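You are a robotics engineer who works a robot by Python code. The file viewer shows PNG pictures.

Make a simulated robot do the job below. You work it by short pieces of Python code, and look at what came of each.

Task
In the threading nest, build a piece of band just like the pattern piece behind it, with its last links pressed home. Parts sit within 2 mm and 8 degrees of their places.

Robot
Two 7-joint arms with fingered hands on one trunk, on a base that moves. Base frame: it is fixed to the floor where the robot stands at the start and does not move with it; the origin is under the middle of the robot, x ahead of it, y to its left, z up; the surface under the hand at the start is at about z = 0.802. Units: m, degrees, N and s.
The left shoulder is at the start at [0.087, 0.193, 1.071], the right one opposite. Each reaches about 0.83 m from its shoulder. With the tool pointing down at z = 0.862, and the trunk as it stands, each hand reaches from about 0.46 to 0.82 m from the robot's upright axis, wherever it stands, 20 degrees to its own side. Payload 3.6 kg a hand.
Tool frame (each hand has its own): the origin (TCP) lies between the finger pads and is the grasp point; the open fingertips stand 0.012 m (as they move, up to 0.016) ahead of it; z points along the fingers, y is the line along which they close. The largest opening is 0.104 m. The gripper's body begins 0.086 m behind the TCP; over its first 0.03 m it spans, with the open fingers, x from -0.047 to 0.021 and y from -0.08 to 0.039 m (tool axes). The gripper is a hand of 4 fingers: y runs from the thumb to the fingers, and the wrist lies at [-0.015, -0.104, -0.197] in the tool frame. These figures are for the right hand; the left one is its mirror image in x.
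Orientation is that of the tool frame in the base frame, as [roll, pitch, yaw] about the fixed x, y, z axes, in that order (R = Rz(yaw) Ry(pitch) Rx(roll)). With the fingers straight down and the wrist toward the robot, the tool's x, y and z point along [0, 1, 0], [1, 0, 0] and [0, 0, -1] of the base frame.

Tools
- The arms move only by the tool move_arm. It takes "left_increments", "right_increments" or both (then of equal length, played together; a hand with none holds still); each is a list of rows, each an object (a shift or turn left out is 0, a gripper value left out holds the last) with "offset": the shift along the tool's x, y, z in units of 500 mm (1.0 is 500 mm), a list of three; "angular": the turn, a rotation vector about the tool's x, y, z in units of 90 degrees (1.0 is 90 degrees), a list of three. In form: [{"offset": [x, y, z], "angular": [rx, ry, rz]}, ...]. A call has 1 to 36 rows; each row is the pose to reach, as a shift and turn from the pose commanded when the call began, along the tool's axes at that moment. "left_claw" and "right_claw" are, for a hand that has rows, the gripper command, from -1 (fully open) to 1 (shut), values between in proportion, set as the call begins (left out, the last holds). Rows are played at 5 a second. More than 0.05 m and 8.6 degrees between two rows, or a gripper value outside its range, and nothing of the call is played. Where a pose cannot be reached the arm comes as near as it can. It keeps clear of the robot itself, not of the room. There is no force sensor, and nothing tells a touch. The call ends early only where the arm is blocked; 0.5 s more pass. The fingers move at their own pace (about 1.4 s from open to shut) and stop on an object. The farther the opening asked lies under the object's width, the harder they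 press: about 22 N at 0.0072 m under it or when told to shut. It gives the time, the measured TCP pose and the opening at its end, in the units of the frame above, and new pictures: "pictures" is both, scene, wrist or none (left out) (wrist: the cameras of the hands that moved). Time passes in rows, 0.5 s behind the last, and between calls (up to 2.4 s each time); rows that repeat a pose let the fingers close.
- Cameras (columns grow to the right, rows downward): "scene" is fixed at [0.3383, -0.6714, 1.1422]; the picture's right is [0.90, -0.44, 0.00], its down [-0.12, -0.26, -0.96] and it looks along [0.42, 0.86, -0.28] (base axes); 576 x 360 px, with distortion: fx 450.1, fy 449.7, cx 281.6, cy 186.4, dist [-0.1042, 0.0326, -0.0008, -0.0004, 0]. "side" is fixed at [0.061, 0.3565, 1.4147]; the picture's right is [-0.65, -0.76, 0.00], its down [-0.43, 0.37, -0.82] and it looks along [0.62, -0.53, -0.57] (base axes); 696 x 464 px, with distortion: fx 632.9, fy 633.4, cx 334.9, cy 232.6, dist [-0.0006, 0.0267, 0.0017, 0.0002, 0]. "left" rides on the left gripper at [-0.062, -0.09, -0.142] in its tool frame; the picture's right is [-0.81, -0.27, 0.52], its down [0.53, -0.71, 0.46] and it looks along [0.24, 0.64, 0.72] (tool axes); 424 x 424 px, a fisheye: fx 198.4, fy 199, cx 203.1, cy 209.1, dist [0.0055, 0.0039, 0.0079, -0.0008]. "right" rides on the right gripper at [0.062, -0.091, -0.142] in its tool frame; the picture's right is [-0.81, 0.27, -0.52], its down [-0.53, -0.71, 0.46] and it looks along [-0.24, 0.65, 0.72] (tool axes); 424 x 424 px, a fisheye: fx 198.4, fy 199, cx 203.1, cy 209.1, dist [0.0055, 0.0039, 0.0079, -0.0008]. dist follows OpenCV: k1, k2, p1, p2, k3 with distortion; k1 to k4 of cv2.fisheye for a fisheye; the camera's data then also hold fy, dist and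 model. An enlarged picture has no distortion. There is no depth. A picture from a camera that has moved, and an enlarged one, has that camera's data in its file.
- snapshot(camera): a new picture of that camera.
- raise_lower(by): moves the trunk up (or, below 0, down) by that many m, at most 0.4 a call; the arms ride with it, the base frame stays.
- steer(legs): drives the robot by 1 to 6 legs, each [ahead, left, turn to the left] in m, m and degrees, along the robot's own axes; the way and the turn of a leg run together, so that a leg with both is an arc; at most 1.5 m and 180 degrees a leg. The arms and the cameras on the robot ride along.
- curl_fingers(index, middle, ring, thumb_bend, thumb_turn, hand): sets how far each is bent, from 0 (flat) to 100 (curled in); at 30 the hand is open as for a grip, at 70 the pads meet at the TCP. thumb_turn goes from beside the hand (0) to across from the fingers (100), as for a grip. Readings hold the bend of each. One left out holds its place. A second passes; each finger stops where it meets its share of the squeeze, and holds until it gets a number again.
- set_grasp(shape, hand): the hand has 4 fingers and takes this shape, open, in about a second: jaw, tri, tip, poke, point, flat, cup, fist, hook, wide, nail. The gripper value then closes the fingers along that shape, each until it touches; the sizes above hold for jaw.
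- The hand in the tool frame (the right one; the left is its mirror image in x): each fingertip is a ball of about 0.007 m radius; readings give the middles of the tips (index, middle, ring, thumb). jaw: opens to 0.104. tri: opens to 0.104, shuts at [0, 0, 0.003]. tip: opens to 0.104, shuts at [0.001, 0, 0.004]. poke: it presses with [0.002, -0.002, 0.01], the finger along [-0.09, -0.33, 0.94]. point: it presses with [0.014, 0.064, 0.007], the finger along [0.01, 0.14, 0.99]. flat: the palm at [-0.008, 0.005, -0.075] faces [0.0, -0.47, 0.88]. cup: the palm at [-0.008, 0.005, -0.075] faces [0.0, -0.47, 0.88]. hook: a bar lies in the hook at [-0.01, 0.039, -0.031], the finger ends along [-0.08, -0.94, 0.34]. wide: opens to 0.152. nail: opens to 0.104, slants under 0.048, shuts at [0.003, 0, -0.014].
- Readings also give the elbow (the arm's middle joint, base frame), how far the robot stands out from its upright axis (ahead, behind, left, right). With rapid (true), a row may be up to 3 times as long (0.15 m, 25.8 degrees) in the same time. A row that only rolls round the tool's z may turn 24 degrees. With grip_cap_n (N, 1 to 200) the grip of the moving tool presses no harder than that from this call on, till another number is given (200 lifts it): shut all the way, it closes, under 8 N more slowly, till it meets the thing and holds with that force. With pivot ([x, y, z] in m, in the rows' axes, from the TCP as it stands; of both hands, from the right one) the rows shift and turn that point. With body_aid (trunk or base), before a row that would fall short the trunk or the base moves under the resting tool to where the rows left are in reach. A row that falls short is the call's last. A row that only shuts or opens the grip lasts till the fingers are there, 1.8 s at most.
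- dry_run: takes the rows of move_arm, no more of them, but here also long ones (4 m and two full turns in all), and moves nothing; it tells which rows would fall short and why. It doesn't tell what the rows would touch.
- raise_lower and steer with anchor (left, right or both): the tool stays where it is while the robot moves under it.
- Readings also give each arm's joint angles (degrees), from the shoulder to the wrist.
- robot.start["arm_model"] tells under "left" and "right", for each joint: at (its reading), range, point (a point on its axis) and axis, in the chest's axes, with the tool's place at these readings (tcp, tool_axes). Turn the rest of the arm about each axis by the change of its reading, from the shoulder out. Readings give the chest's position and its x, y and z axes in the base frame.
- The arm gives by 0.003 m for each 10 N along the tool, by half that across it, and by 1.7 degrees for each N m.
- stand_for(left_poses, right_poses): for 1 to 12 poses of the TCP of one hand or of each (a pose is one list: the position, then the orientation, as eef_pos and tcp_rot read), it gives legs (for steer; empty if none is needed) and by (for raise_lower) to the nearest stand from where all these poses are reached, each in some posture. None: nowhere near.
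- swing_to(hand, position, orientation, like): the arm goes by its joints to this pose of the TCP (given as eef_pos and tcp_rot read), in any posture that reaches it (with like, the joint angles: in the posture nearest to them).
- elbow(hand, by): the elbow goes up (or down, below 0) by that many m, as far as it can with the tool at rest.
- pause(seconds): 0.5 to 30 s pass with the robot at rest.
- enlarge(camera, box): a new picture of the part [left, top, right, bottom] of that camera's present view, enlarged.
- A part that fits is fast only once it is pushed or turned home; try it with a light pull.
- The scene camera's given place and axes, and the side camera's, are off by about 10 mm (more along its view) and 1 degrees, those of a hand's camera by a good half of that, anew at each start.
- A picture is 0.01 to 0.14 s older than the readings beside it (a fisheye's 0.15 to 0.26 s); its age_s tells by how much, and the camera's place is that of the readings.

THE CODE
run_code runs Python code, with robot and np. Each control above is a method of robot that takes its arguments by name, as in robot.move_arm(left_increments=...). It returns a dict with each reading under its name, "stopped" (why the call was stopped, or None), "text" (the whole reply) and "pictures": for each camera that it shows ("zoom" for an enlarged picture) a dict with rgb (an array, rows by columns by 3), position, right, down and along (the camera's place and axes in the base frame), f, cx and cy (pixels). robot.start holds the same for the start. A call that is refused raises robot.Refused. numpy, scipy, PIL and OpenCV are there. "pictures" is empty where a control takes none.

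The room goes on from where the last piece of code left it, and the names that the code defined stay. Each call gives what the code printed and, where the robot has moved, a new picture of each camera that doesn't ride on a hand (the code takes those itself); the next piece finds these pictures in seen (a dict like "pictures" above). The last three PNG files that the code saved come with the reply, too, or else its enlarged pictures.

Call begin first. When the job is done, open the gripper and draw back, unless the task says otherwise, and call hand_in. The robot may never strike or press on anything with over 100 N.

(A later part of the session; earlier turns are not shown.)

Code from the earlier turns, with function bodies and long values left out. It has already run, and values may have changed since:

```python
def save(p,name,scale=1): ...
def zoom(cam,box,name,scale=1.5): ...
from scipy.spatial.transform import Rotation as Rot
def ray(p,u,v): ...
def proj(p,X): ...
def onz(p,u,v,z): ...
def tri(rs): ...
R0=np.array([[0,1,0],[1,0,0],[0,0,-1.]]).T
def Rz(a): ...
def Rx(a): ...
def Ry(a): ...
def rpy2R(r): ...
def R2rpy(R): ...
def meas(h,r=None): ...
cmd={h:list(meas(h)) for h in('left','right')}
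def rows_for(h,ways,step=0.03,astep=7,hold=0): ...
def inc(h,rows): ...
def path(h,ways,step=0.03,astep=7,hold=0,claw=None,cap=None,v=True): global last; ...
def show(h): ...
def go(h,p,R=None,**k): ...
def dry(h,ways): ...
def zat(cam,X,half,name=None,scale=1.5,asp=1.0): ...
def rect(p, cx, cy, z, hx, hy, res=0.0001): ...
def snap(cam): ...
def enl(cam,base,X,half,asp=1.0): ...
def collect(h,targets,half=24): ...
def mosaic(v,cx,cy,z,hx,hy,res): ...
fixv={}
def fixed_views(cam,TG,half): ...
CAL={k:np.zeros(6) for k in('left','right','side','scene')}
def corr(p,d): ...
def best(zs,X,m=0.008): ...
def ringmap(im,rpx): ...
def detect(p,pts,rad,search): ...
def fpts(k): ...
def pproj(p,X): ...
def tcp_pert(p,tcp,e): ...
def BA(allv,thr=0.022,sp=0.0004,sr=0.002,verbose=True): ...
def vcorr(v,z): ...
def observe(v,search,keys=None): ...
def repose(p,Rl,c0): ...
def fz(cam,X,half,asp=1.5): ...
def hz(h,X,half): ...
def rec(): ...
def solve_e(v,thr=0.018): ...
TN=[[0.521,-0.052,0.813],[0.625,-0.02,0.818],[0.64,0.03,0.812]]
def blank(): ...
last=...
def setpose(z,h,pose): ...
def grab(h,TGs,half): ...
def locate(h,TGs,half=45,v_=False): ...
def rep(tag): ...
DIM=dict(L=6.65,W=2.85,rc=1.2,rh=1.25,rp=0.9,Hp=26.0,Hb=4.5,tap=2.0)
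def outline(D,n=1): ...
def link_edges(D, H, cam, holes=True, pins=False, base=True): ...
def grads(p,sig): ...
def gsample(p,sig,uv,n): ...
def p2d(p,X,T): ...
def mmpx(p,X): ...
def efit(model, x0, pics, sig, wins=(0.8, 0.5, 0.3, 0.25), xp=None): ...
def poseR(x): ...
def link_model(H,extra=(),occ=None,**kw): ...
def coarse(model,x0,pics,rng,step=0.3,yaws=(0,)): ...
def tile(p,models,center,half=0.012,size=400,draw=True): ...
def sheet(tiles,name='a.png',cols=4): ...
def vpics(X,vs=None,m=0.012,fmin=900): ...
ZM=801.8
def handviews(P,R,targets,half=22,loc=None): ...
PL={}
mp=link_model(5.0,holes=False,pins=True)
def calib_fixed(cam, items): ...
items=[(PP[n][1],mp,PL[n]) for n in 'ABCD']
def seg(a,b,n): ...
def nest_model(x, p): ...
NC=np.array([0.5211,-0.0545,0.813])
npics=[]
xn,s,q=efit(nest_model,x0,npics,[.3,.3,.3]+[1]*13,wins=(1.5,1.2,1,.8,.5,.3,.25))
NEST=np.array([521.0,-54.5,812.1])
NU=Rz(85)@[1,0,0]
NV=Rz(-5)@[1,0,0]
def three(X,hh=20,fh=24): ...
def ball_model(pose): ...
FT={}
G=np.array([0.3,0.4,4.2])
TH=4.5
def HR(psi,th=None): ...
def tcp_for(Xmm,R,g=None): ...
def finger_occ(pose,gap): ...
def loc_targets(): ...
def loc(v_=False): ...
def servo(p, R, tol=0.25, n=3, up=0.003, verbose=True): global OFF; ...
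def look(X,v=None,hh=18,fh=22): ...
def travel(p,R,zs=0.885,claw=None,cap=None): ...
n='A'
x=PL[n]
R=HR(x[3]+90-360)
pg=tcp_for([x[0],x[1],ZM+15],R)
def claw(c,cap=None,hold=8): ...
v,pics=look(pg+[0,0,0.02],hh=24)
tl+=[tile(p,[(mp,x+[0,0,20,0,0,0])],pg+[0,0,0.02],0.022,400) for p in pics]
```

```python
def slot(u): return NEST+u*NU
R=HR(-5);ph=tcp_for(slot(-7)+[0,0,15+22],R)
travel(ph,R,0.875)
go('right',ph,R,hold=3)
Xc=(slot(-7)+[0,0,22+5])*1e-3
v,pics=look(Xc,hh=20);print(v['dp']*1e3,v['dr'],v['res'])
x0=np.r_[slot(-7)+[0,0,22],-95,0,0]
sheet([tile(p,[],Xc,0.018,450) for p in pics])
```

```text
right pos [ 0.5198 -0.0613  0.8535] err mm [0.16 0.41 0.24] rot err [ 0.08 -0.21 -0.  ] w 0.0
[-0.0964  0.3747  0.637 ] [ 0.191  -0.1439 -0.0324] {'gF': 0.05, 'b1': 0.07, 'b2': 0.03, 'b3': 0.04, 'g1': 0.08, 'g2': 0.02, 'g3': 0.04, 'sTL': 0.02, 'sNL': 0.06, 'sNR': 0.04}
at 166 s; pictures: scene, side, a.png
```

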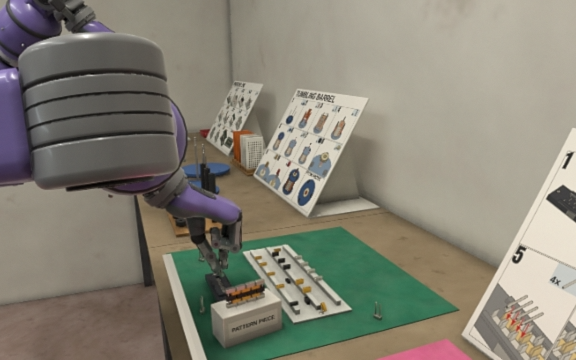

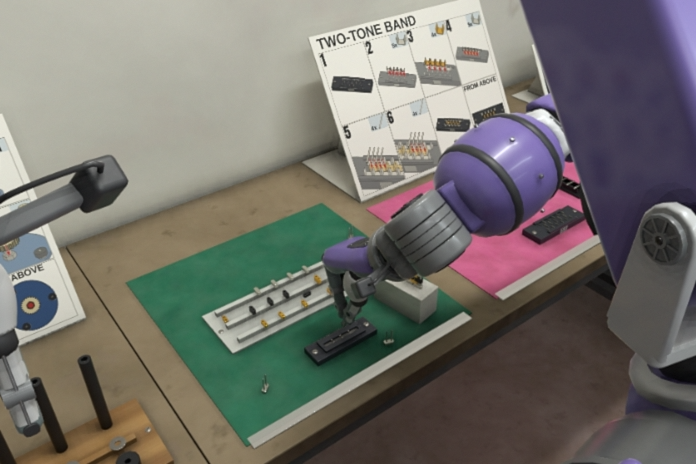

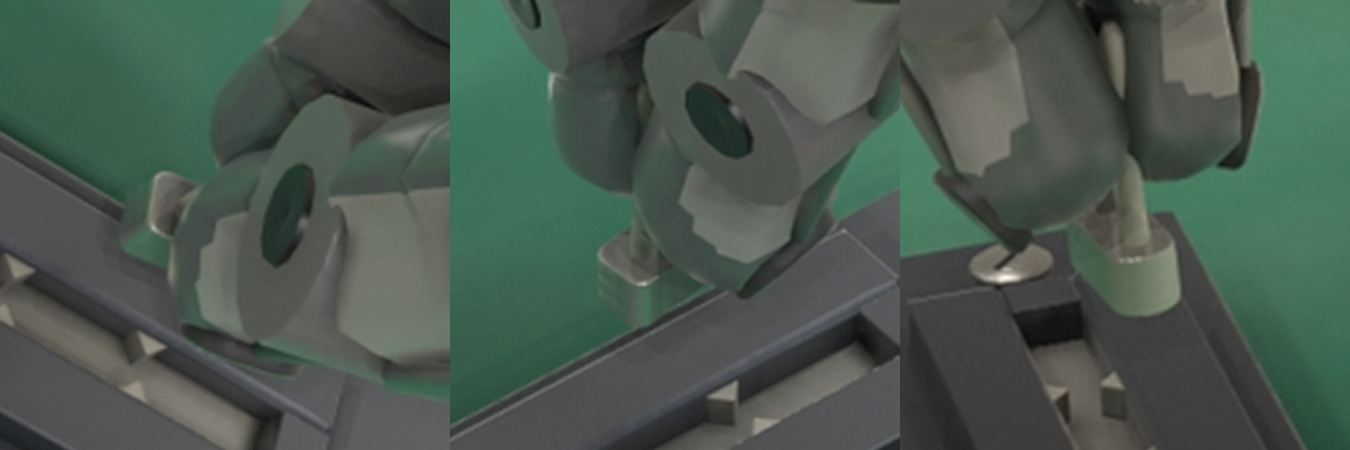

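```python
DIM.update(Hp=24.4)
def pin_occ(pose):
    sp=[([1.5,4.6,6.0],6.9),([1.5,7,-3],7),([1,9,-11],8.5),([1,14,-24],8),([-0.8,-6.5,3.6],8.4),([-0.8,-10.5,-5],8.3),([-0.3,-14,-14],10),([0,-21,-26],9),([0,-28,-40],11)]
    cs=[(pose[0]+pose[1]@np.array(c)*1e-3,r*1e-3) for c,r in sp]
    def occ(X,p):
        d=p['position']-X;d/=np.linalg.norm(d,axis=1,keepdims=True);ok=np.ones(len(X))
        for c,r in cs:
            w=c-X;t=np.maximum((w*d).sum(1),0);ok*=np.linalg.norm(w-t[:,None]*d,axis=1)>r
        return ok
    return occ
def multifit(m,x0,pics,rng=(2.5,2.5,2.5),yaws=(0,),tilts=((0,0),),sig=(2,2,2,10,6,6),step=0.4):
    out=[]
    for pt,rl in tilts:
        x=np.array(x0,float);x[4]+=pt;x[5]+=rl
        x=coarse(m,x,pics,rng,step,yaws)
        x,s,q=efit(m,x,pics,sig,wins=(.8,.6,.5,.4,.3,.25,.2))
        out.append((sum(q),x,s,q))
    out.sort(key=lambda o:-o[0])
    return out
mh=link_model(5.0,occ=pin_occ((v['p'],v['R'])),holes=False,pins=True)
o=multifit(mh,x0,pics,yaws=(0,8,16,24),tilts=[(a,b) for a in(-5,0,5) for b in(-6,0,6)])
for t in o[:5]: print(np.round(t[1],2),np.round(t[2],2),t[3])
x=o[0][1]
sheet([tile(p,[(mh,x)],Xc,0.018,450) for p in pics])
```

```text
[520.52 -61.17 833.86 -86.77  -0.94   3.9 ] [0.03 0.04 0.03 0.27 0.21 0.16] [0.59, 0.56, 0.76]
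[520.53 -61.38 833.86 -87.57  -2.55   3.47] [0.03 0.04 0.03 0.3  0.22 0.17] [0.61, 0.66, 0.63]
[520.52 -61.17 833.86 -86.74  -0.92   3.89] [0.03 0.04 0.03 0.27 0.21 0.16] [0.57, 0.59, 0.74]
[520.52 -61.17 833.86 -86.76  -0.94   3.9 ] [0.03 0.04 0.03 0.27 0.21 0.16] [0.59, 0.56, 0.74]
[520.33 -61.14 833.9  -87.06  -0.16  -0.46] [0.03 0.04 0.03 0.31 0.28 0.19] [0.58, 0.61, 0.7]
at 166 s; pictures: a.png
```

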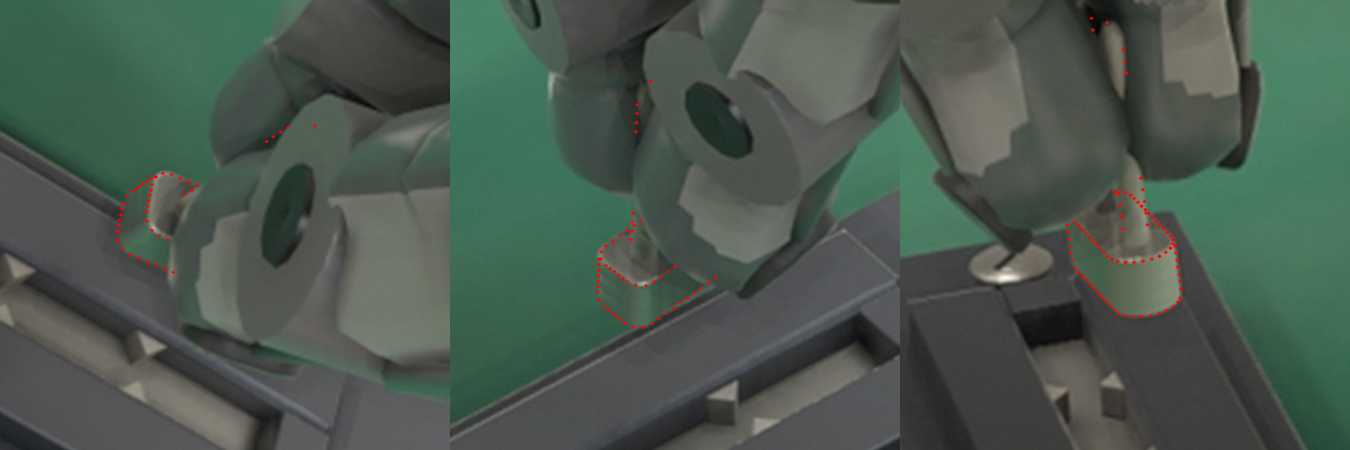

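```python
def R2x(R):
    a=Rot.from_matrix(R).as_euler('ZYX',degrees=True);return a
def inhand(v,x):
    return v['R'].T@(np.array(x[:3])-v['p']*1e3), v['R'].T@poseR(x)
def predict(pose,IH):
    return np.r_[pose[0]*1e3+pose[1]@IH[0],R2x(pose[1]@IH[1])]
def hand_for(xt,IH):
    R=poseR(xt)@IH[1].T;return (np.array(xt[:3])-R@IH[0])*1e-3,R
def track(mk,IH,zoff=5,tight=True):
    pc=predict(cmd['right'],IH);Xc=(pc[:3]+[0,0,zoff])*1e-3
    v,pics=look(Xc);m=mk((v['p'],v['R']));x0=predict((v['p'],v['R']),IH)
    x,s,q=efit(m,x0,pics,[.5,.5,.5,1.5,1.5,1.5],wins=(.6,.5,.4,.3,.25,.2))
    return v,pics,m,x,q,x0,Xc
def nerr(x,xt):
    d=np.array(x[:3])-xt[:3]
    return np.array([d@NU,d@NV,d[2],(x[3]-xt[3]+180)%360-180,x[4]-xt[4],x[5]-xt[5]])
def align(mk,IH,xt,tol=0.15,n=5,zoff=5,up=0.003):
    p,R=hand_for(xt,IH);go('right',p,R,step=0.006,astep=4,hold=3,v=False)
    for i in range(n):
        v,pics,m,x,q,x0,Xc=track(mk,IH,zoff);e=nerr(x,xt)
        print(' err u,v,z,yaw,pitch,roll',np.round(e,2),q,'slip',np.round(x-x0,1))
        IH=inhand(v,x)
        if (max(abs(e[0]),abs(e[1]))<tol and abs(e[2])<0.8 and np.abs(e[3:]).max()<1.2) or i==n-1: break
        pt,Rt=hand_for(xt,IH)
        Rn=Rt@v['R'].T@cmd['right'][1] if np.abs(e[3:]).max()>0.8 else cmd['right'][1]
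        Rtrue=Rn@cmd['right'][1].T@v['R']
        pn=(np.array(xt[:3])-Rtrue@IH[0])*1e-3-v['p']+cmd['right'][0]
        path('right',[(pn+[0,0,up],Rn),(pn,Rn,0.0015)],hold=3,v=False)
    sheet([tile(p,[(m,x)],Xc,0.016,400) for p in pics])
    return IH,x,v
mkpin=lambda pose: link_model(5.0,occ=pin_occ(pose),holes=False,pins=True)
IH=inhand(v,x);print(IH[0],R2x(IH[1]))
xt=np.r_[slot(-21),-95,0,0]
p,R=hand_for(xt+[0,0,20,0,0,0],IH);go('right',p,R,astep=4,v=False)
IH,x,v=align(mkpin,IH,xt+[0,0,5.5,0,0,0])
```

```text
[ 0.1735 -0.6593 20.0444] [171.6718   0.4735 179.2939]
 err u,v,z,yaw,pitch,roll [0.46 0.65 0.4  2.13 0.31 0.53] [0.69, 0.69, 0.67] slip [0.1 0.4 0.3 2.2 0.5 0.6]
 err u,v,z,yaw,pitch,roll [-0.45  0.21 -0.47 -0.54  0.02 -0.68] [0.64, 0.71, 0.56] slip [ 0.1 -0.2 -0.3 -0.6 -0.  -0.5]
 err u,v,z,yaw,pitch,roll [ 0.23 -1.46  1.18 -2.42 -0.55 -2.42] [0.75, 0.74, 0.56] slip [-0.6  0.3  0.5 -1.9 -0.6 -1.8]
 err u,v,z,yaw,pitch,roll [ 0.52 -0.21  0.15 -0.56 -0.5  -0.52] [0.5, 0.6, 0.67] slip [-0.1  0.   0.2 -0.4 -0.8 -0.6]
 err u,v,z,yaw,pitch,roll [ 0.25  0.83  0.27 -0.4  -0.13 -0.6 ] [0.47, 0.6, 0.59] slip [-0.1  0.1  0.   0.2  0.4 -0.1]
at 173 s; pictures: scene, side, a.png
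```

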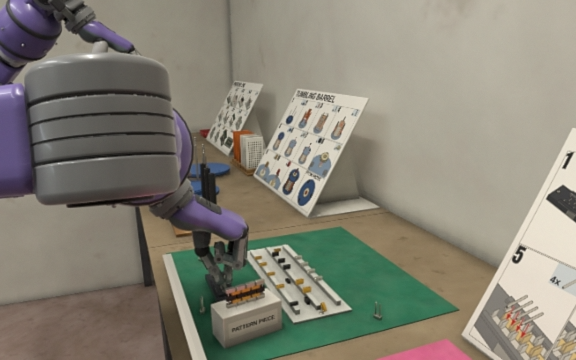

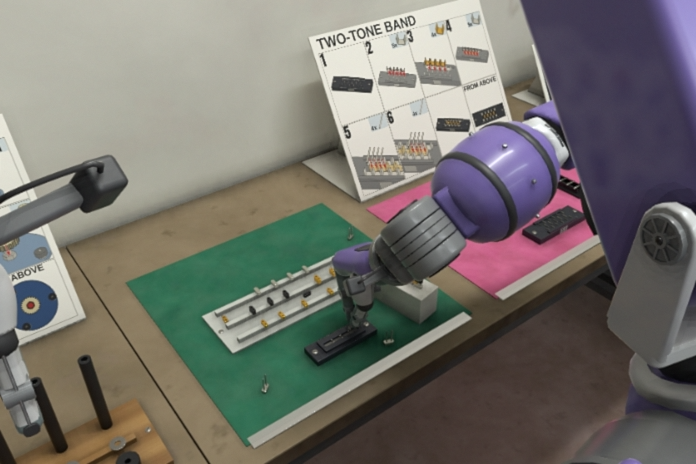

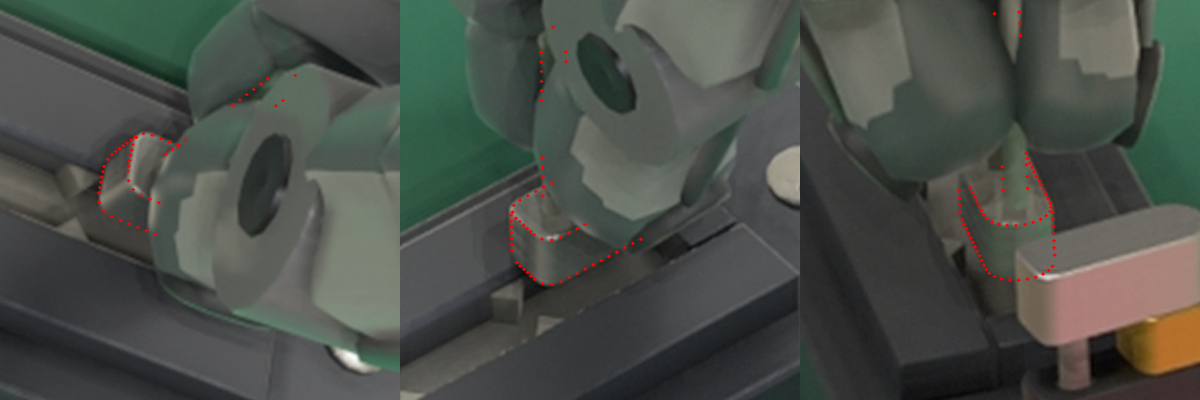

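```python
Pb=cmd['right'][0]+[0,0,0.008];Rb=cmd['right'][1].copy()
def rows_go(pts,hold=3,**k):
    return path('right',[(p,None,1.0) for p in pts],hold=hold,v=False,**k)
rows_go([Pb])
def rep(tag):
    v=loc();print(tag,np.round(v['dp']*1e3,2),np.round(v['dr'],2),len(v['res']),last['right_joint angles'],last['chest position'])
rng=np.random.default_rng(0)
for i in range(5):
    d=np.r_[rng.uniform(-.5,.5,2),0]*1e-3
    rows_go([Pb+d+[0,0,0.004],Pb+d+[0,0,0.004],Pb+d]);rep('one row %s'%np.round(d*1e3,1))
for i in range(5):
    d=np.r_[rng.uniform(-.5,.5,2),0]*1e-3
    rows_go([Pb+d+[0,0,0.0125]]*2+[Pb+d+[0,0,z] for z in(0.010,0.0075,0.005,0.0025,0)]);rep('long %s'%np.round(d*1e3,1))
for i in range(3):
    last=robot.pause(seconds=1);rep('pause')
blank()
```

```text
one row [ 0.1 -0.2  0. ] [0.23 0.11 0.22] [ 0.18  0.13 -0.23] 13 [133.5, 34.1, -108.2, 121.4, -129.1, 83.3, -72.6] [0.0681, -0.0004, 1.085]
one row [-0.5 -0.5  0. ] [0.49 0.08 0.8 ] [ 0.2   0.17 -0.22] 13 [133.5, 34.2, -108.1, 121.5, -129.1, 83.4, -72.6] [0.0681, -0.0004, 1.085]
one row [0.3 0.4 0. ] [0.02 0.1  0.65] [ 0.18  0.15 -0.24] 13 [133.4, 34.0, -108.0, 121.4, -129.1, 83.5, -72.6] [0.0681, -0.0004, 1.085]
one row [0.1 0.2 0. ] [0.03 0.31 0.54] [ 0.18  0.15 -0.24] 13 [133.4, 34.0, -108.0, 121.4, -129.1, 83.5, -72.6] [0.0681, -0.0004, 1.085]
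one row [0.  0.4 0. ] [-0.05  0.12  0.73] [ 0.19  0.16 -0.24] 13 [133.3, 34.0, -107.9, 121.5, -129.1, 83.6, -72.7] [0.0681, -0.0004, 1.085]
long [ 0.3 -0.5  0. ] [ 0.33 -0.28  0.3 ] [ 0.18  0.13 -0.24] 13 [133.2, 34.3, -107.8, 121.4, -129.3, 83.5, -73.0] [0.0681, -0.0004, 1.085]
long [ 0.4 -0.5  0. ] [ 0.17 -0.3   0.2 ] [ 0.17  0.12 -0.23] 13 [133.0, 34.3, -107.6, 121.5, -129.3, 83.7, -73.0] [0.0681, -0.0004, 1.085]
long [ 0.2 -0.3  0. ] [-0.73  0.03 -0.53] [ 0.18  0.13 -0.21] 13 [132.7, 34.3, -107.4, 121.5, -129.5, 83.9, -73.0] [0.0681, -0.0004, 1.085]
long [0.4 0.  0. ] [-0.21  0.06  0.01] [ 0.17  0.13 -0.22] 13 [133.5, 34.0, -108.2, 121.4, -129.2, 83.3, -72.6] [0.0681, -0.0004, 1.0851]
long [-0.2 -0.1  0. ] [ 0.03 -0.04 -0.13] [ 0.18  0.1  -0.23] 13 [133.3, 34.1, -108.1, 121.5, -129.2, 83.5, -72.6] [0.0681, -0.0004, 1.0851]
pause [-0.02 -0.09 -0.09] [ 0.18  0.11 -0.24] 13 [133.3, 34.1, -108.1, 121.5, -129.2, 83.5, -72.6] [0.0681, -0.0004, 1.0851]
pause [-0.02 -0.07 -0.13] [ 0.18  0.11 -0.24] 13 [133.3, 34.1, -108.1, 121.5, -129.2, 83.5, -72.6] [0.0681, -0.0004, 1.0851]
pause [-0.02 -0.07 -0.12] [ 0.18  0.11 -0.24] 13 [133.3, 34.1, -108.1, 121.5, -129.2, 83.5, -72.6] [0.0681, -0.0004, 1.0851]
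at 194 s; pictures: scene, side, a.png
```

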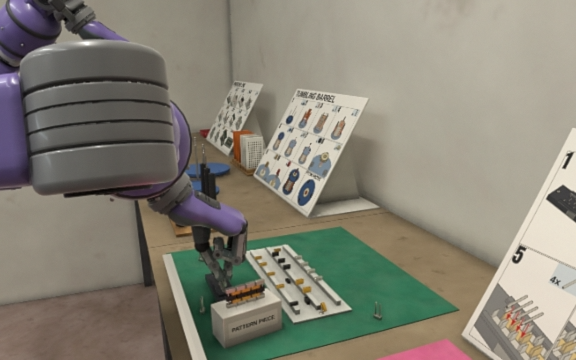

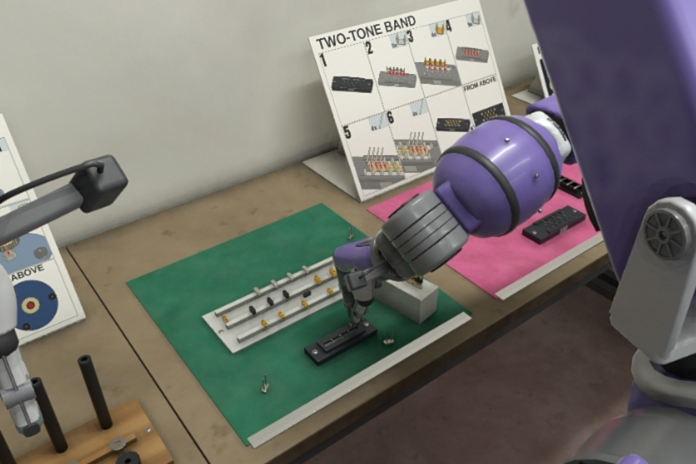

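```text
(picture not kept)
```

```python
def to_ref(p,pose,ref):
    q={k:p[k] for k in('rgb','f','cx','cy')};Rr=ref[1]@pose[1].T
    q['position']=ref[0]+Rr@(np.array(p['position'])-pose[0])
    for a in('right','down','along'): q[a]=Rr@np.array(p[a])
    return q
def survey(IH,zl=0.845,yaws=(0,-40,25),base=None,zoff=5,XY=(0.5235,-0.035)):
    # hold the link over the nest at several yaws; returns pictures in the frame of the first hand pose
    pics=[];ref=None
    for yw in yaws:
        p,R=hand_for(np.r_[XY[0]*1e3,XY[1]*1e3,zl*1e3,-95+yw,0,0],IH)
        go('right',p,R,hold=4,v=False)
        v,ps=look((predict(cmd['right'],IH)[:3]+[0,0,zoff])*1e-3);pose=(v['p'],v['R'])
        if len(v.get('res',[]))<5: print('few landmarks',yw,v.get('res'))
        if ref is None: ref=pose;pics.append(ps[0])
        pics+=[to_ref(q,pose,ref) for q in ps[1:]]
    return ref,pics
go('right',cmd['right'][0]+[0,0,0.015],v=False)
ref,spics=survey(IH)
m=mkpin(ref);x0=predict(ref,IH)
o=multifit(m,x0,spics,rng=(1.2,1.2,1.2),yaws=(-3,0,3),tilts=[(0,0),(2,2),(-2,-2),(2,-2),(-2,2)],step=0.3)
print(np.round(x0,2))
for t in o[:4]: print(np.round(t[1],2),np.round(t[2],2),t[3])
x=o[0][1];Xc=(x[:3]+[0,0,6])*1e-3
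sheet([tile(p,[(m,x)],Xc,0.014,320) for p in spics])
```

```text
[522.39 -34.77 846.06 -94.87   0.1   -0.07]
[522.62 -35.95 845.71 -94.77  -1.5    0.74] [0.02 0.03 0.01 0.21 0.14 0.12] [0.49, 0.42, 0.37, 0.6, 0.72, 0.55, 0.72]
[522.66 -35.93 845.73 -94.59  -1.02   1.19] [0.02 0.02 0.02 0.21 0.14 0.12] [0.59, 0.52, 0.37, 0.56, 0.68, 0.42, 0.7]
[522.63 -35.95 845.72 -94.73  -1.45   0.79] [0.02 0.03 0.02 0.21 0.15 0.12] [0.51, 0.45, 0.37, 0.56, 0.68, 0.52, 0.73]
[522.62 -35.96 845.71 -94.9   -1.56   0.62] [0.02 0.03 0.01 0.21 0.14 0.12] [0.48, 0.42, 0.35, 0.56, 0.73, 0.56, 0.71]
at 201 s; pictures: scene, side, a.png
```

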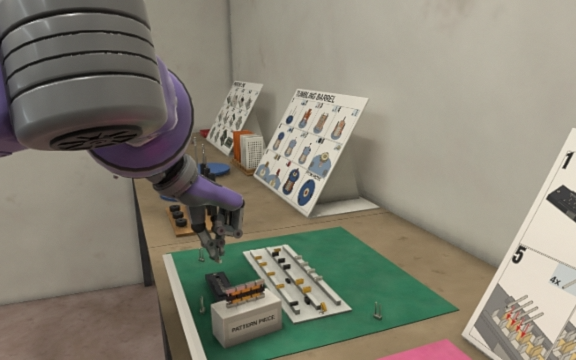

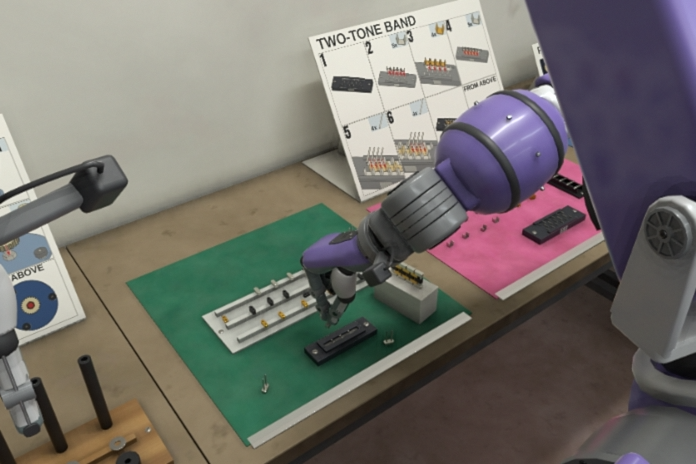

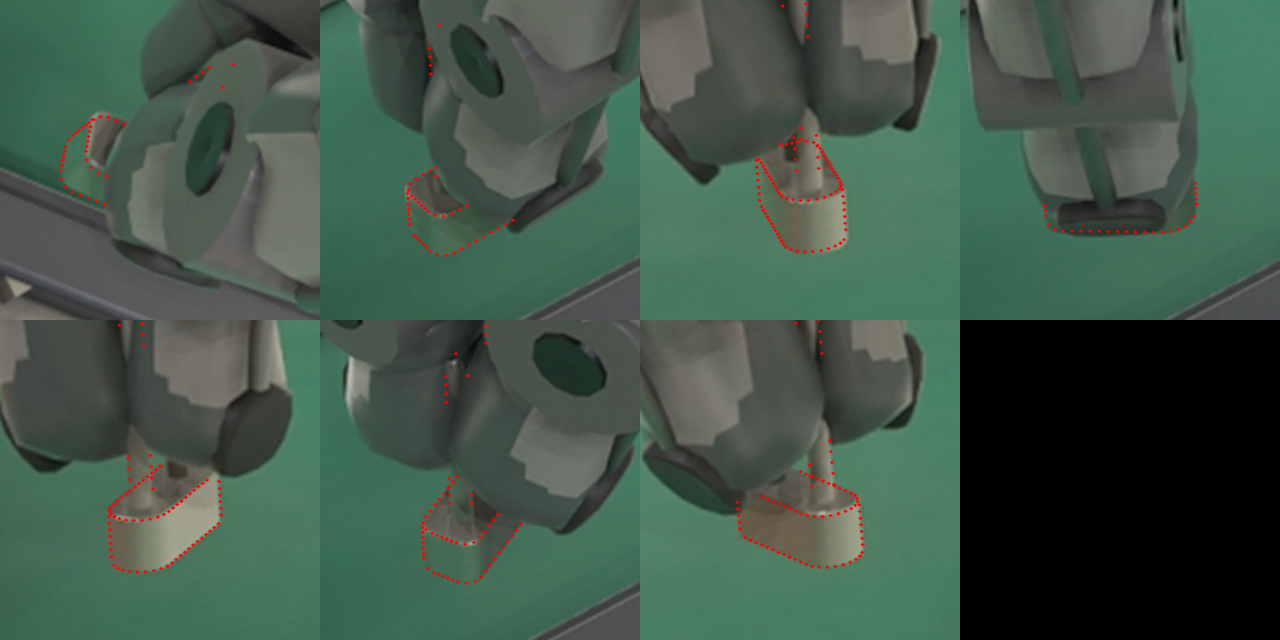

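```python
def shift2d(m,x,p,wins=(.8,.6,.4,.3,.25,.2)):
    def mm(y,p):
        X,T,W=m(x,p);return X+(y[0]*np.array(p['right'])+y[1]*np.array(p['down']))*1e-3,T,W
    y,s,q=efit(mm,[0,0],[p],[2,2],wins=wins);return np.round(y,2),q[0]
print('held',[shift2d(m,x,p) for p in spics])
sp=[vcorr(fixv['scene'],z) for z in fixv['scene']['z']]
print('nest scene',[shift2d(nest_model,xn,p) for p in sp[5:]],'side',[shift2d(nest_model,xn,p) for p in npics[-3:]])
print('scene items',[(shift2d(mm,xx,corr(p['raw'],CAL['scene']))[0].tolist()) for p,mm,xx in items])
print([(round(p['f']),p['rgb'].shape) for p,_,_ in items])
sheet([tile(sp[5],[(nest_model,xn)],NC+[0,0.015,0],0.022,600),tile(spics[0],[],Xc,0.012,600)])
```

```text
held [(array([ 0.06, -0.17]), 0.71), (array([-0.25,  0.09]), 0.64), (array([0.26, 0.25]), 0.69), (array([-0.09,  0.22]), 0.85), (array([-0.12,  0.04]), 0.81), (array([0.01, 0.11]), 0.55), (array([-0.01,  0.01]), 0.73)]
nest scene [(array([0.02, 0.01]), 0.46), (array([-0.04, -0.02]), 0.47)] side [(array([ 0.01, -0.02]), 0.78), (array([-0.03,  0.05]), 0.78), (array([ 0.04, -0.03]), 0.63)]
scene items [[0.0, 0.12], [0.06, 0.43], [-0.03, -0.0], [-0.0, 0.21], [-0.2, -0.0], [-0.06, -0.05], [-0.03, -0.02], [-0.14, 0.06], [0.01, -0.04], [-0.06, -0.03], [-0.14, 0.09], [-0.1, 0.06], [-0.17, -0.1], [-0.07, -0.04], [0.09, 0.03], [0.06, 0.0], [0.07, -0.02]]
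[(3320, (358, 576, 3)), (3290, (358, 576, 3)), (3226, (358, 576, 3)), (3198, (358, 576, 3)), (2665, (358, 576, 3)), (2665, (358, 576, 3)), (2665, (358, 576, 3)), (2665, (358, 576, 3)), (2653, (358, 576, 3)), (2642, (358, 576, 3)), (2665, (358, 576, 3)), (2665, (358, 576, 3)), (2657, (358, 576, 3)), (2653, (358, 576, 3)), (2642, (358, 576, 3)), (2653, (358, 576, 3)), (2642, (358, 576, 3))]
at 201 s; pictures: a.png
```

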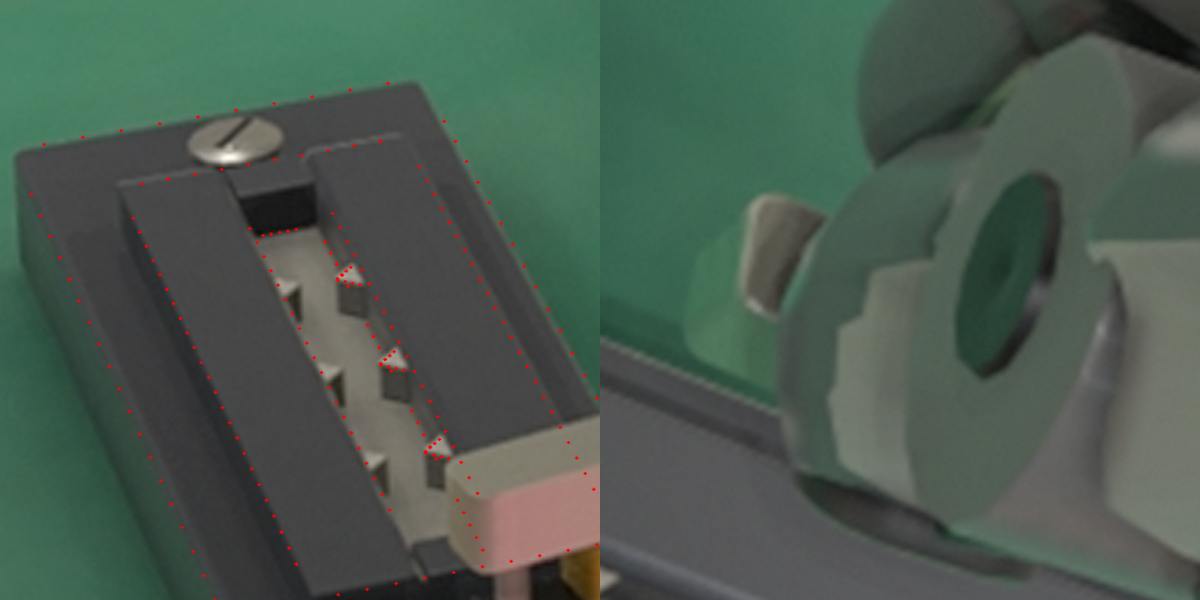

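```python
IH=inhand({'p':ref[0],'R':ref[1]},x)
def drop_to(p,R=None,up=0.003,hold=3):
    return path('right',[(p+[0,0,up],R,1.0),(p+[0,0,up],None,1.0),(p,None,1.0)],hold=hold,astep=8,v=False)
def hover(IH,xt,tol=0.15,n=7,ztol=0.7,verbose=True):
    p,R=hand_for(xt,IH)
    go('right',p+[0,0,0.003],R,step=0.008,astep=5,hold=1,v=False);drop_to(p)
    for i in range(n):
        v=loc();x=predict((v['p'],v['R']),IH);e=nerr(x,xt)
        if verbose: print('  hover',np.round(e,2),len(v.get('res',[])))
        if max(abs(e[0]),abs(e[1]))<tol and abs(e[2])<ztol or i==n-1: break
        g=1.0 if i==0 else 0.7
        drop_to(cmd['right'][0]-g*(x[:3]-xt[:3])*1e-3)
    return v
def check(mk,IH,xt,v=None,sig=(.5,.5,.5,.4,.4,.4),zoff=5,half=0.014,size=400,name='a.png'):
    v=v or loc();pose=(v['p'],v['R']);x0=predict(pose,IH);Xc=(x0[:3]+[0,0,zoff])*1e-3
    v,pics=look(Xc,v);m=mk(pose)
    x,s,q=efit(m,x0,pics,sig,wins=(.6,.5,.4,.3,.25,.2))
    print('by hand',np.round(nerr(x0,xt),2),'seen',np.round(nerr(x,xt),2),q)
    tl=[tile(p,[(m,x)],Xc,half,size) for p in pics]
    if name: sheet(tl,name)
    return v,x,tl
go('right',hand_for(xt+[0,0,25,0,0,0],IH)[0],hand_for(xt,IH)[1],v=False)
v=hover(IH,xt+[0,0,5,0,0,0])
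v,x,tl=check(mkpin,IH,xt,v)
```

```text
hover [ 0.66  0.47 -0.11  0.01 -0.    0.01] 12
  hover [-0.22 -0.02  0.18 -0.    0.01 -0.04] 12
  hover [ 0.15 -0.98  0.22 -0.02  0.01 -0.03] 12
  hover [-0.27  0.21  0.02  0.    0.02 -0.03] 12
  hover [-0.06  0.09  0.15 -0.04 -0.04 -0.03] 11
by hand [-0.06  0.09  5.15 -0.04 -0.04 -0.03] seen [-0.26  0.27  5.2  -0.02 -0.63  0.43] [0.54, 0.67, 0.57]
at 211 s; pictures: scene, side, a.png
```

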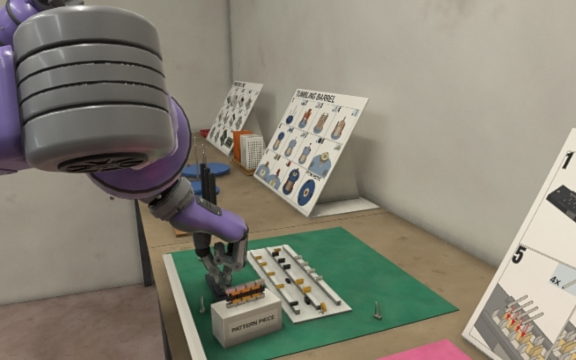

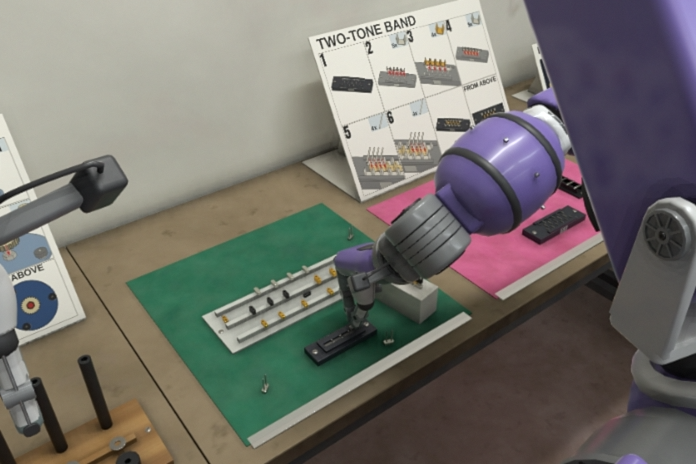

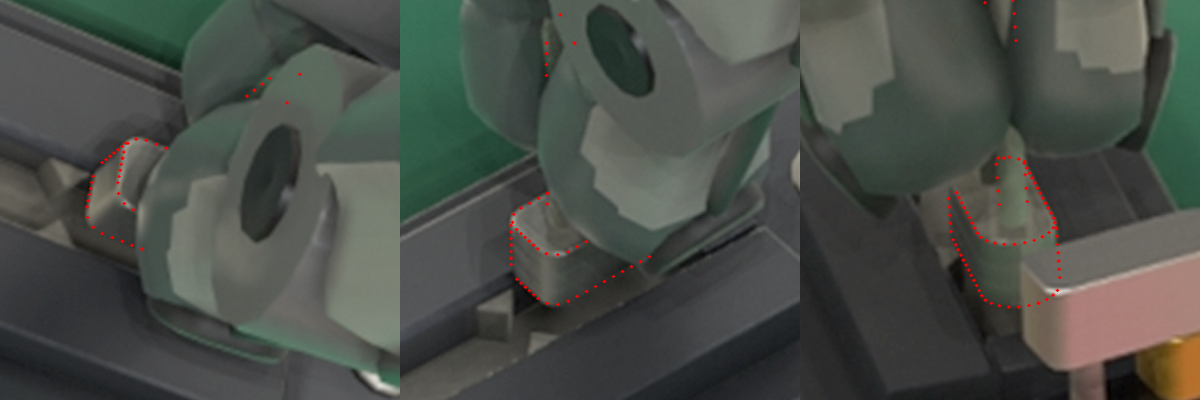

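```python
def step(d,hold=3,**k):
    d=np.array(d,float)*1e-3
    return path('right',[(cmd['right'][0]+d[0]*NU+d[1]*NV+[0,0,d[2]],None,1.0)],hold=hold,v=False,**k)
step([0.1,-0.1,-3.2]);v,x,t1=check(mkpin,IH,xt,sig=(1,1,1,1,1,1))
if nerr(x,xt)[2]<2.4:
    step([0,0,-2.2]);v,x,t2=check(mkpin,IH,xt,sig=(1,1,1,1,1,1));sheet(t1+t2,cols=3)
```

```text
by hand [ 0.42 -0.11  2.66 -0.03  0.03 -0.04] seen [-0.38 -0.19  3.45  0.83 -1.55 -1.66] [0.52, 0.59, 0.33]
at 211 s; pictures: scene, side, a.png
```

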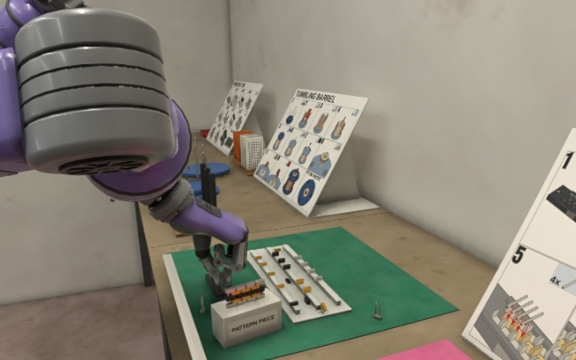

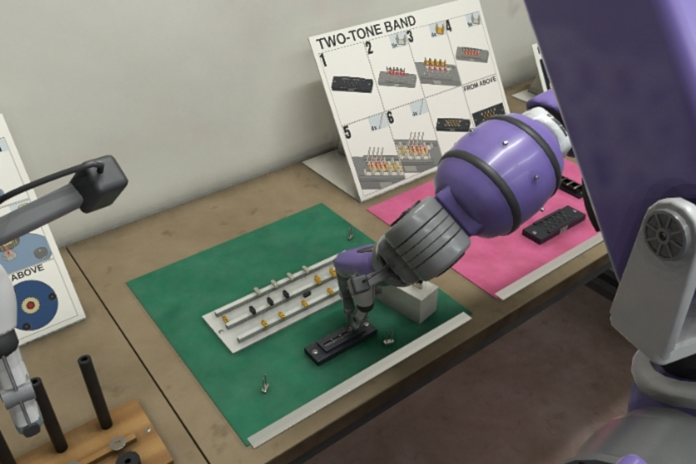

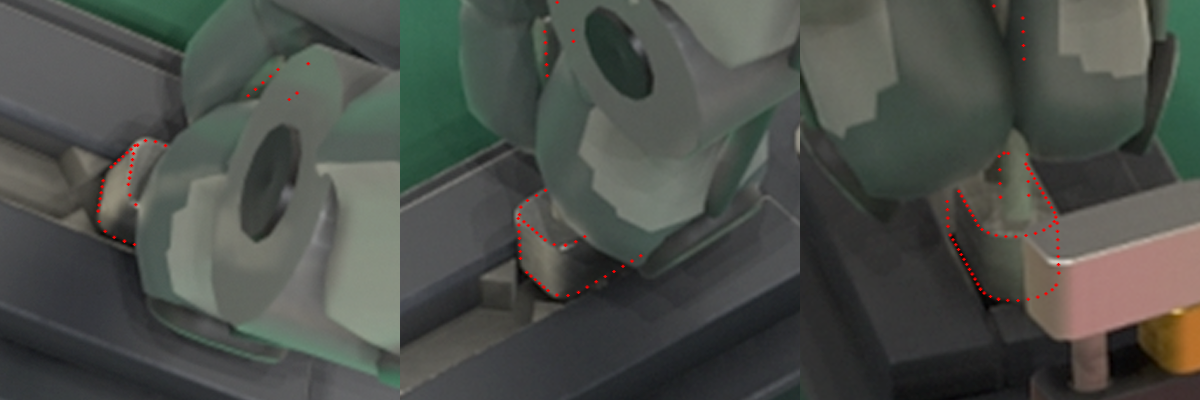

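```python
step([0,0,6]);v,x,t1=check(mkpin,IH,xt,sig=(1,1,1,1,1,1))
def resurvey(mk,IH,yaws=(0,-40,25),rng=(1.5,1.5,1.5),ys=(-3,0,3),tl=2,zoff=5,half=0.013,zl=0.845,XY=(0.5235,-0.035),size=300):
    c=cmd['right'][0];zt=hand_for(np.r_[0,0,zl*1e3,-95,0,0],IH)[0][2]
    if c[2]<zt: go('right',[c[0],c[1],zt],step=0.01,v=False)
    ref,spics=survey(IH,zl,yaws,zoff=zoff,XY=XY)
    m=mk(ref);x0=predict(ref,IH)
    o=multifit(m,x0,spics,rng=rng,yaws=ys,tilts=[(0,0),(tl,tl),(-tl,-tl),(tl,-tl),(-tl,tl)],step=0.35)
    for t in o[:3]: print(' change',np.round(t[1]-x0,2),t[3])
    x=o[0][1];Xc=(x[:3]+[0,0,zoff])*1e-3
    print(' per view',[shift2d(m,x,p)[0].tolist() for p in spics])
    sheet([tile(p,[(m,x)],Xc,half,size) for p in spics])
    global SV;SV=(ref,spics,m,x)
    return inhand({'p':ref[0],'R':ref[1]},x)
IH=resurvey(mkpin,IH,yaws=(25,-40,0));print(IH[0],R2x(IH[1]))
```

```text
by hand [ 0.02 -0.37  7.28  0.02  0.02 -0.1 ] seen [-0.35 -0.    7.16  0.31 -1.49  1.12] [0.57, 0.67, 0.61]
 change [ 0.25 -0.56  0.   -1.45 -4.06 -2.02] [0.74, 0.51, 0.58, 0.14, 0.68, 0.21, 0.11]
 change [ 0.24 -0.47  0.02 -0.81 -2.84 -0.92] [0.65, 0.53, 0.68, 0.18, 0.6, 0.15, 0.11]
 change [ 0.24 -0.47  0.03 -0.89 -3.   -0.85] [0.7, 0.54, 0.69, 0.18, 0.47, 0.14, 0.11]
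 per view [[-0.03, 0.1], [0.07, -0.1], [-0.14, -0.05], [0.31, -0.26], [-0.0, 0.08], [-0.12, 0.23], [0.19, 0.59]]
[-1.0891 -0.8237 19.625 ] [173.1819   6.6866 175.7956]
at 220 s; pictures: scene, side, a.png
```

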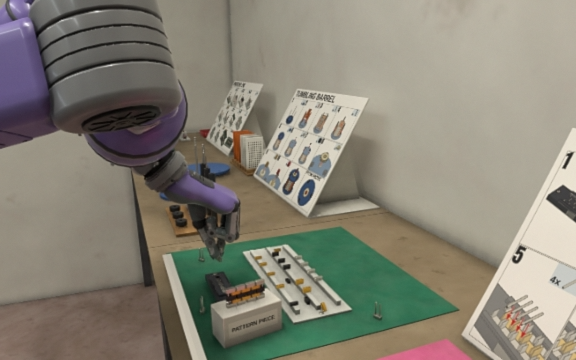

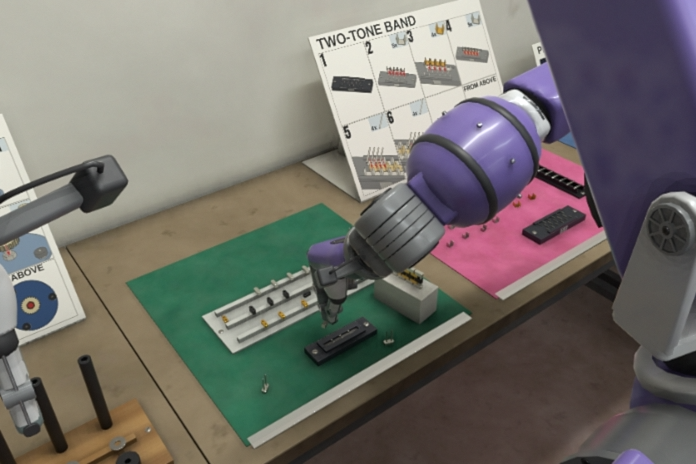

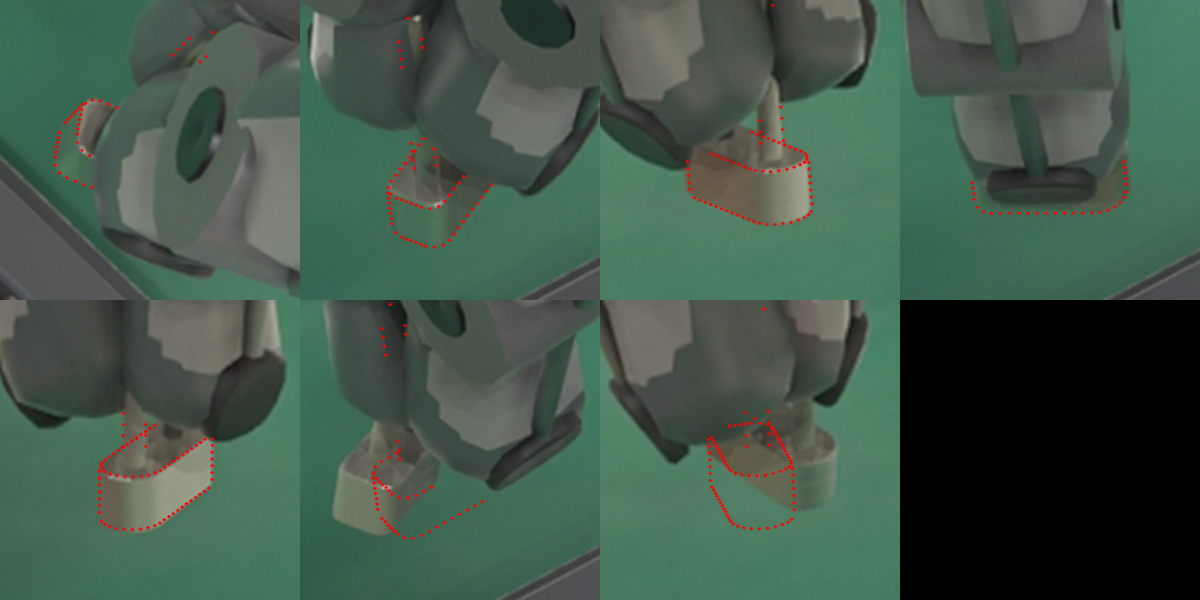

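```python
print(last['right_fingertips'],last['right_bend'],last['right_gripper_width'])
v=loc();pose=(v['p'],v['R']);x0=predict(pose,IH);Xc=(x0[:3]+[0,0,8])*1e-3
v,pics=look(Xc,v,hh=26,fh=26);m=mkpin(pose)
o=multifit(m,x0+[3,0,0,0,0,0],pics,rng=(3,3,2),yaws=(0,10,20,30,40),tilts=[(0,0),(0,8),(0,-8),(6,0),(-6,0)],step=0.5)
print(np.round(x0,1))
for t in o[:3]: print(np.round(t[1],2),t[3])
x=o[0][1]
sheet([tile(p,[(m,x)],Xc,0.022,450) for p in pics])
```

```text
[[0.0033, 0.0035, 0.0048], [-0.0094, -0.0034, -0.054], [-0.0252, -0.0059, -0.0613], [-0.0021, -0.004, 0.003]] [70.0, 98.0, 99.0, 70.0, 100.0] 0.0
[523.4 -36.1 844.9 -96.7  -4.   -1.9]
[526.57 -31.15 845.33 -63.25  16.05   5.64] [0.7, 0.6, 0.74]
[526.7  -31.72 845.23 -67.61  11.11   3.33] [0.37, 0.69, 0.75]
[526.91 -33.82 844.87 -82.71  -3.72  -6.74] [0.23, 0.33, 0.45]
at 220 s; pictures: a.png
```

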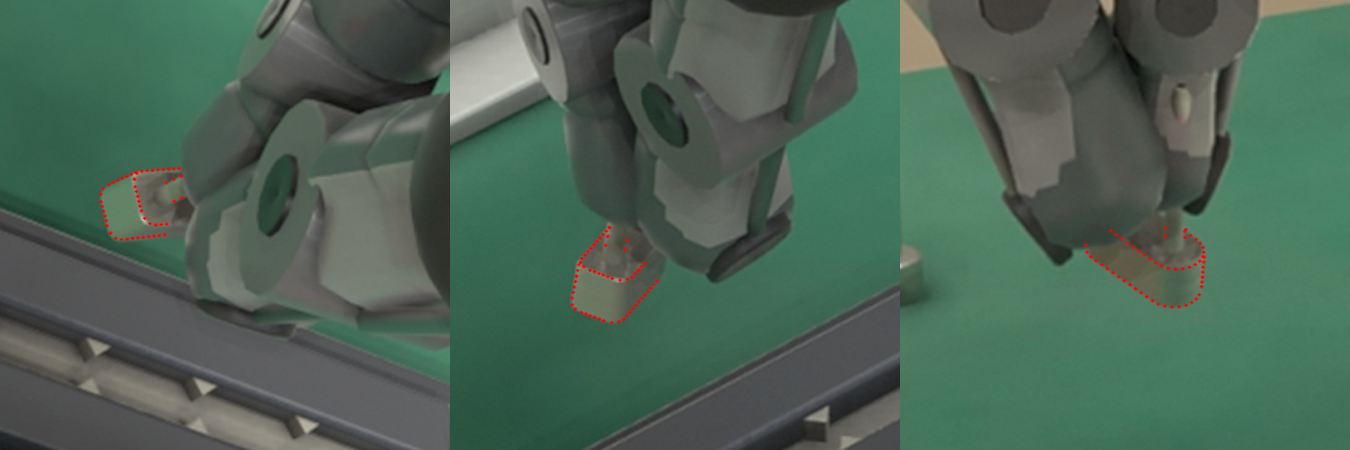

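```python
IH=inhand(v,x)
xd=np.array([526,26,ZM,-80,0,0.])
p,R=hand_for(xd+[0,0,4,0,0,0],IH);print(p,R2rpy(R))
path('right',[(p+[0,0,0.035],R,0.03),(p,None,0.012)],hold=3,astep=8,v=False)
v=loc(True);pose=(v['p'],v['R']);x0=predict(pose,IH);Xc=(x0[:3]+[0,0,8])*1e-3
v,pics=look(Xc,v,hh=26,fh=26);m=mkpin(pose)
o=multifit(m,x0,pics,rng=(3,3,2),yaws=(-10,0,10),tilts=[(0,0),(0,6),(0,-6),(6,0),(-6,0)],step=0.5)
print(np.round(x0,1),last['right_fingertips'])
for t in o[:3]: print(np.round(t[1],2),t[3])
x=o[0][1]
sheet([tile(p,[(m,x)],Xc,0.022,450) for p in pics])
```

```text
[0.5226 0.0279 0.8255] [172.0366  13.0226  60.2603]
true-cmd [-0.67 -0.32  0.01] [-0.15 -0.02  0.17] read-cmd [-1.3  1.  -1. ] 8
[525.3  25.6 805.8 -79.8  -0.1  -0. ] [[0.0015, 0.0015, 0.003], [-0.01, -0.0025, -0.0566], [-0.0249, -0.0044, -0.0634], [-0.003, -0.0045, 0.0028]]
[523.8   25.26 806.01 -82.38  -4.12   0.44] [0.78, 0.28, 0.77]
[523.8   25.26 806.01 -82.36  -4.11   0.4 ] [0.78, 0.28, 0.76]
[523.77  25.28 806.01 -82.33  -3.96  -0.14] [0.78, 0.26, 0.77]
at 222 s; pictures: scene, side, a.png
```

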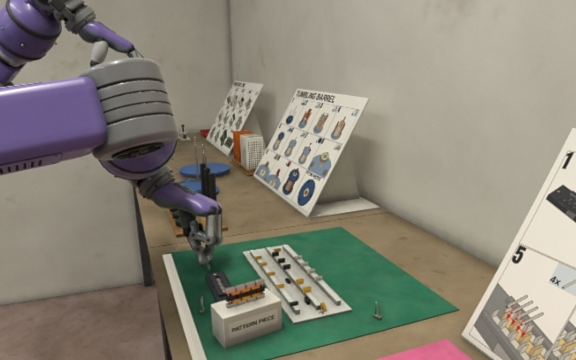

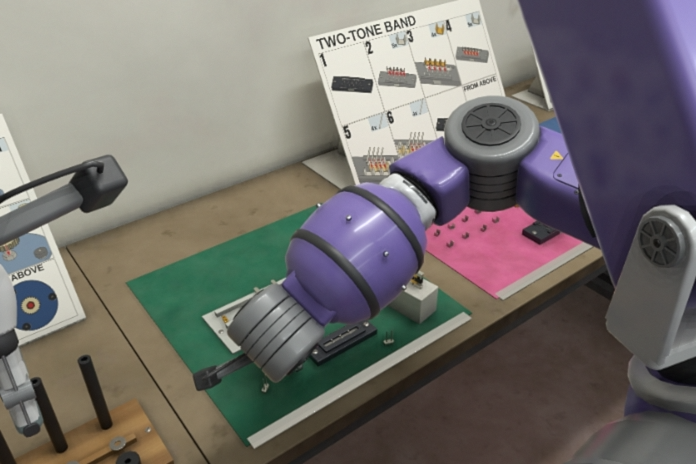

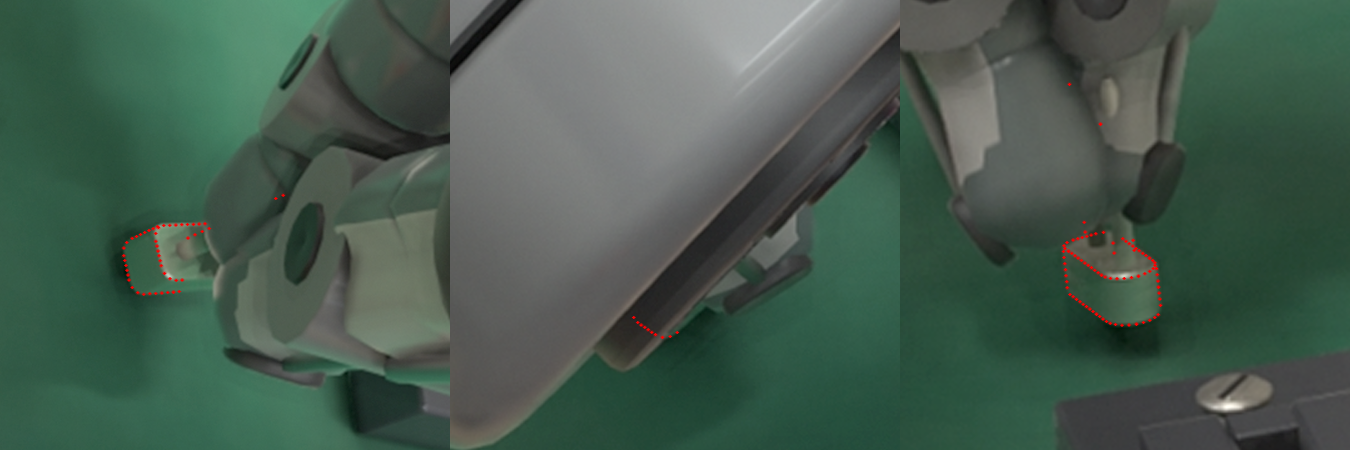

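```python
IH=inhand(v,x)
xd=np.r_[x[:2],ZM-0.3,x[3],0,0]
p,R=hand_for(xd,IH);p=p-v['e'][:3]
path('right',[(p,R,0.002)],hold=2,astep=8,v=False)
Xc=(xd[:3]+[0,0,10])*1e-3
tl=[tile(fz('scene',Xc,26,1.3),[],Xc,0.02,340)]
for c in(0.93,0.85,0.7):
    claw(c,hold=4);tl.append(tile(fz('scene',Xc,26,1.3),[],Xc,0.02,340))
sheet(tl)
```

```text
w 0.0044 [  0.9   8.4   4.   -0.1 -10.2   3. ]
w 0.0088 [  1.   11.5   3.7  -0.1 -11.5   3.2]
w 0.0149 [  0.2  13.6   3.6   0.5 -14.4   3.3]
at 228 s; pictures: scene, side, a.png
```

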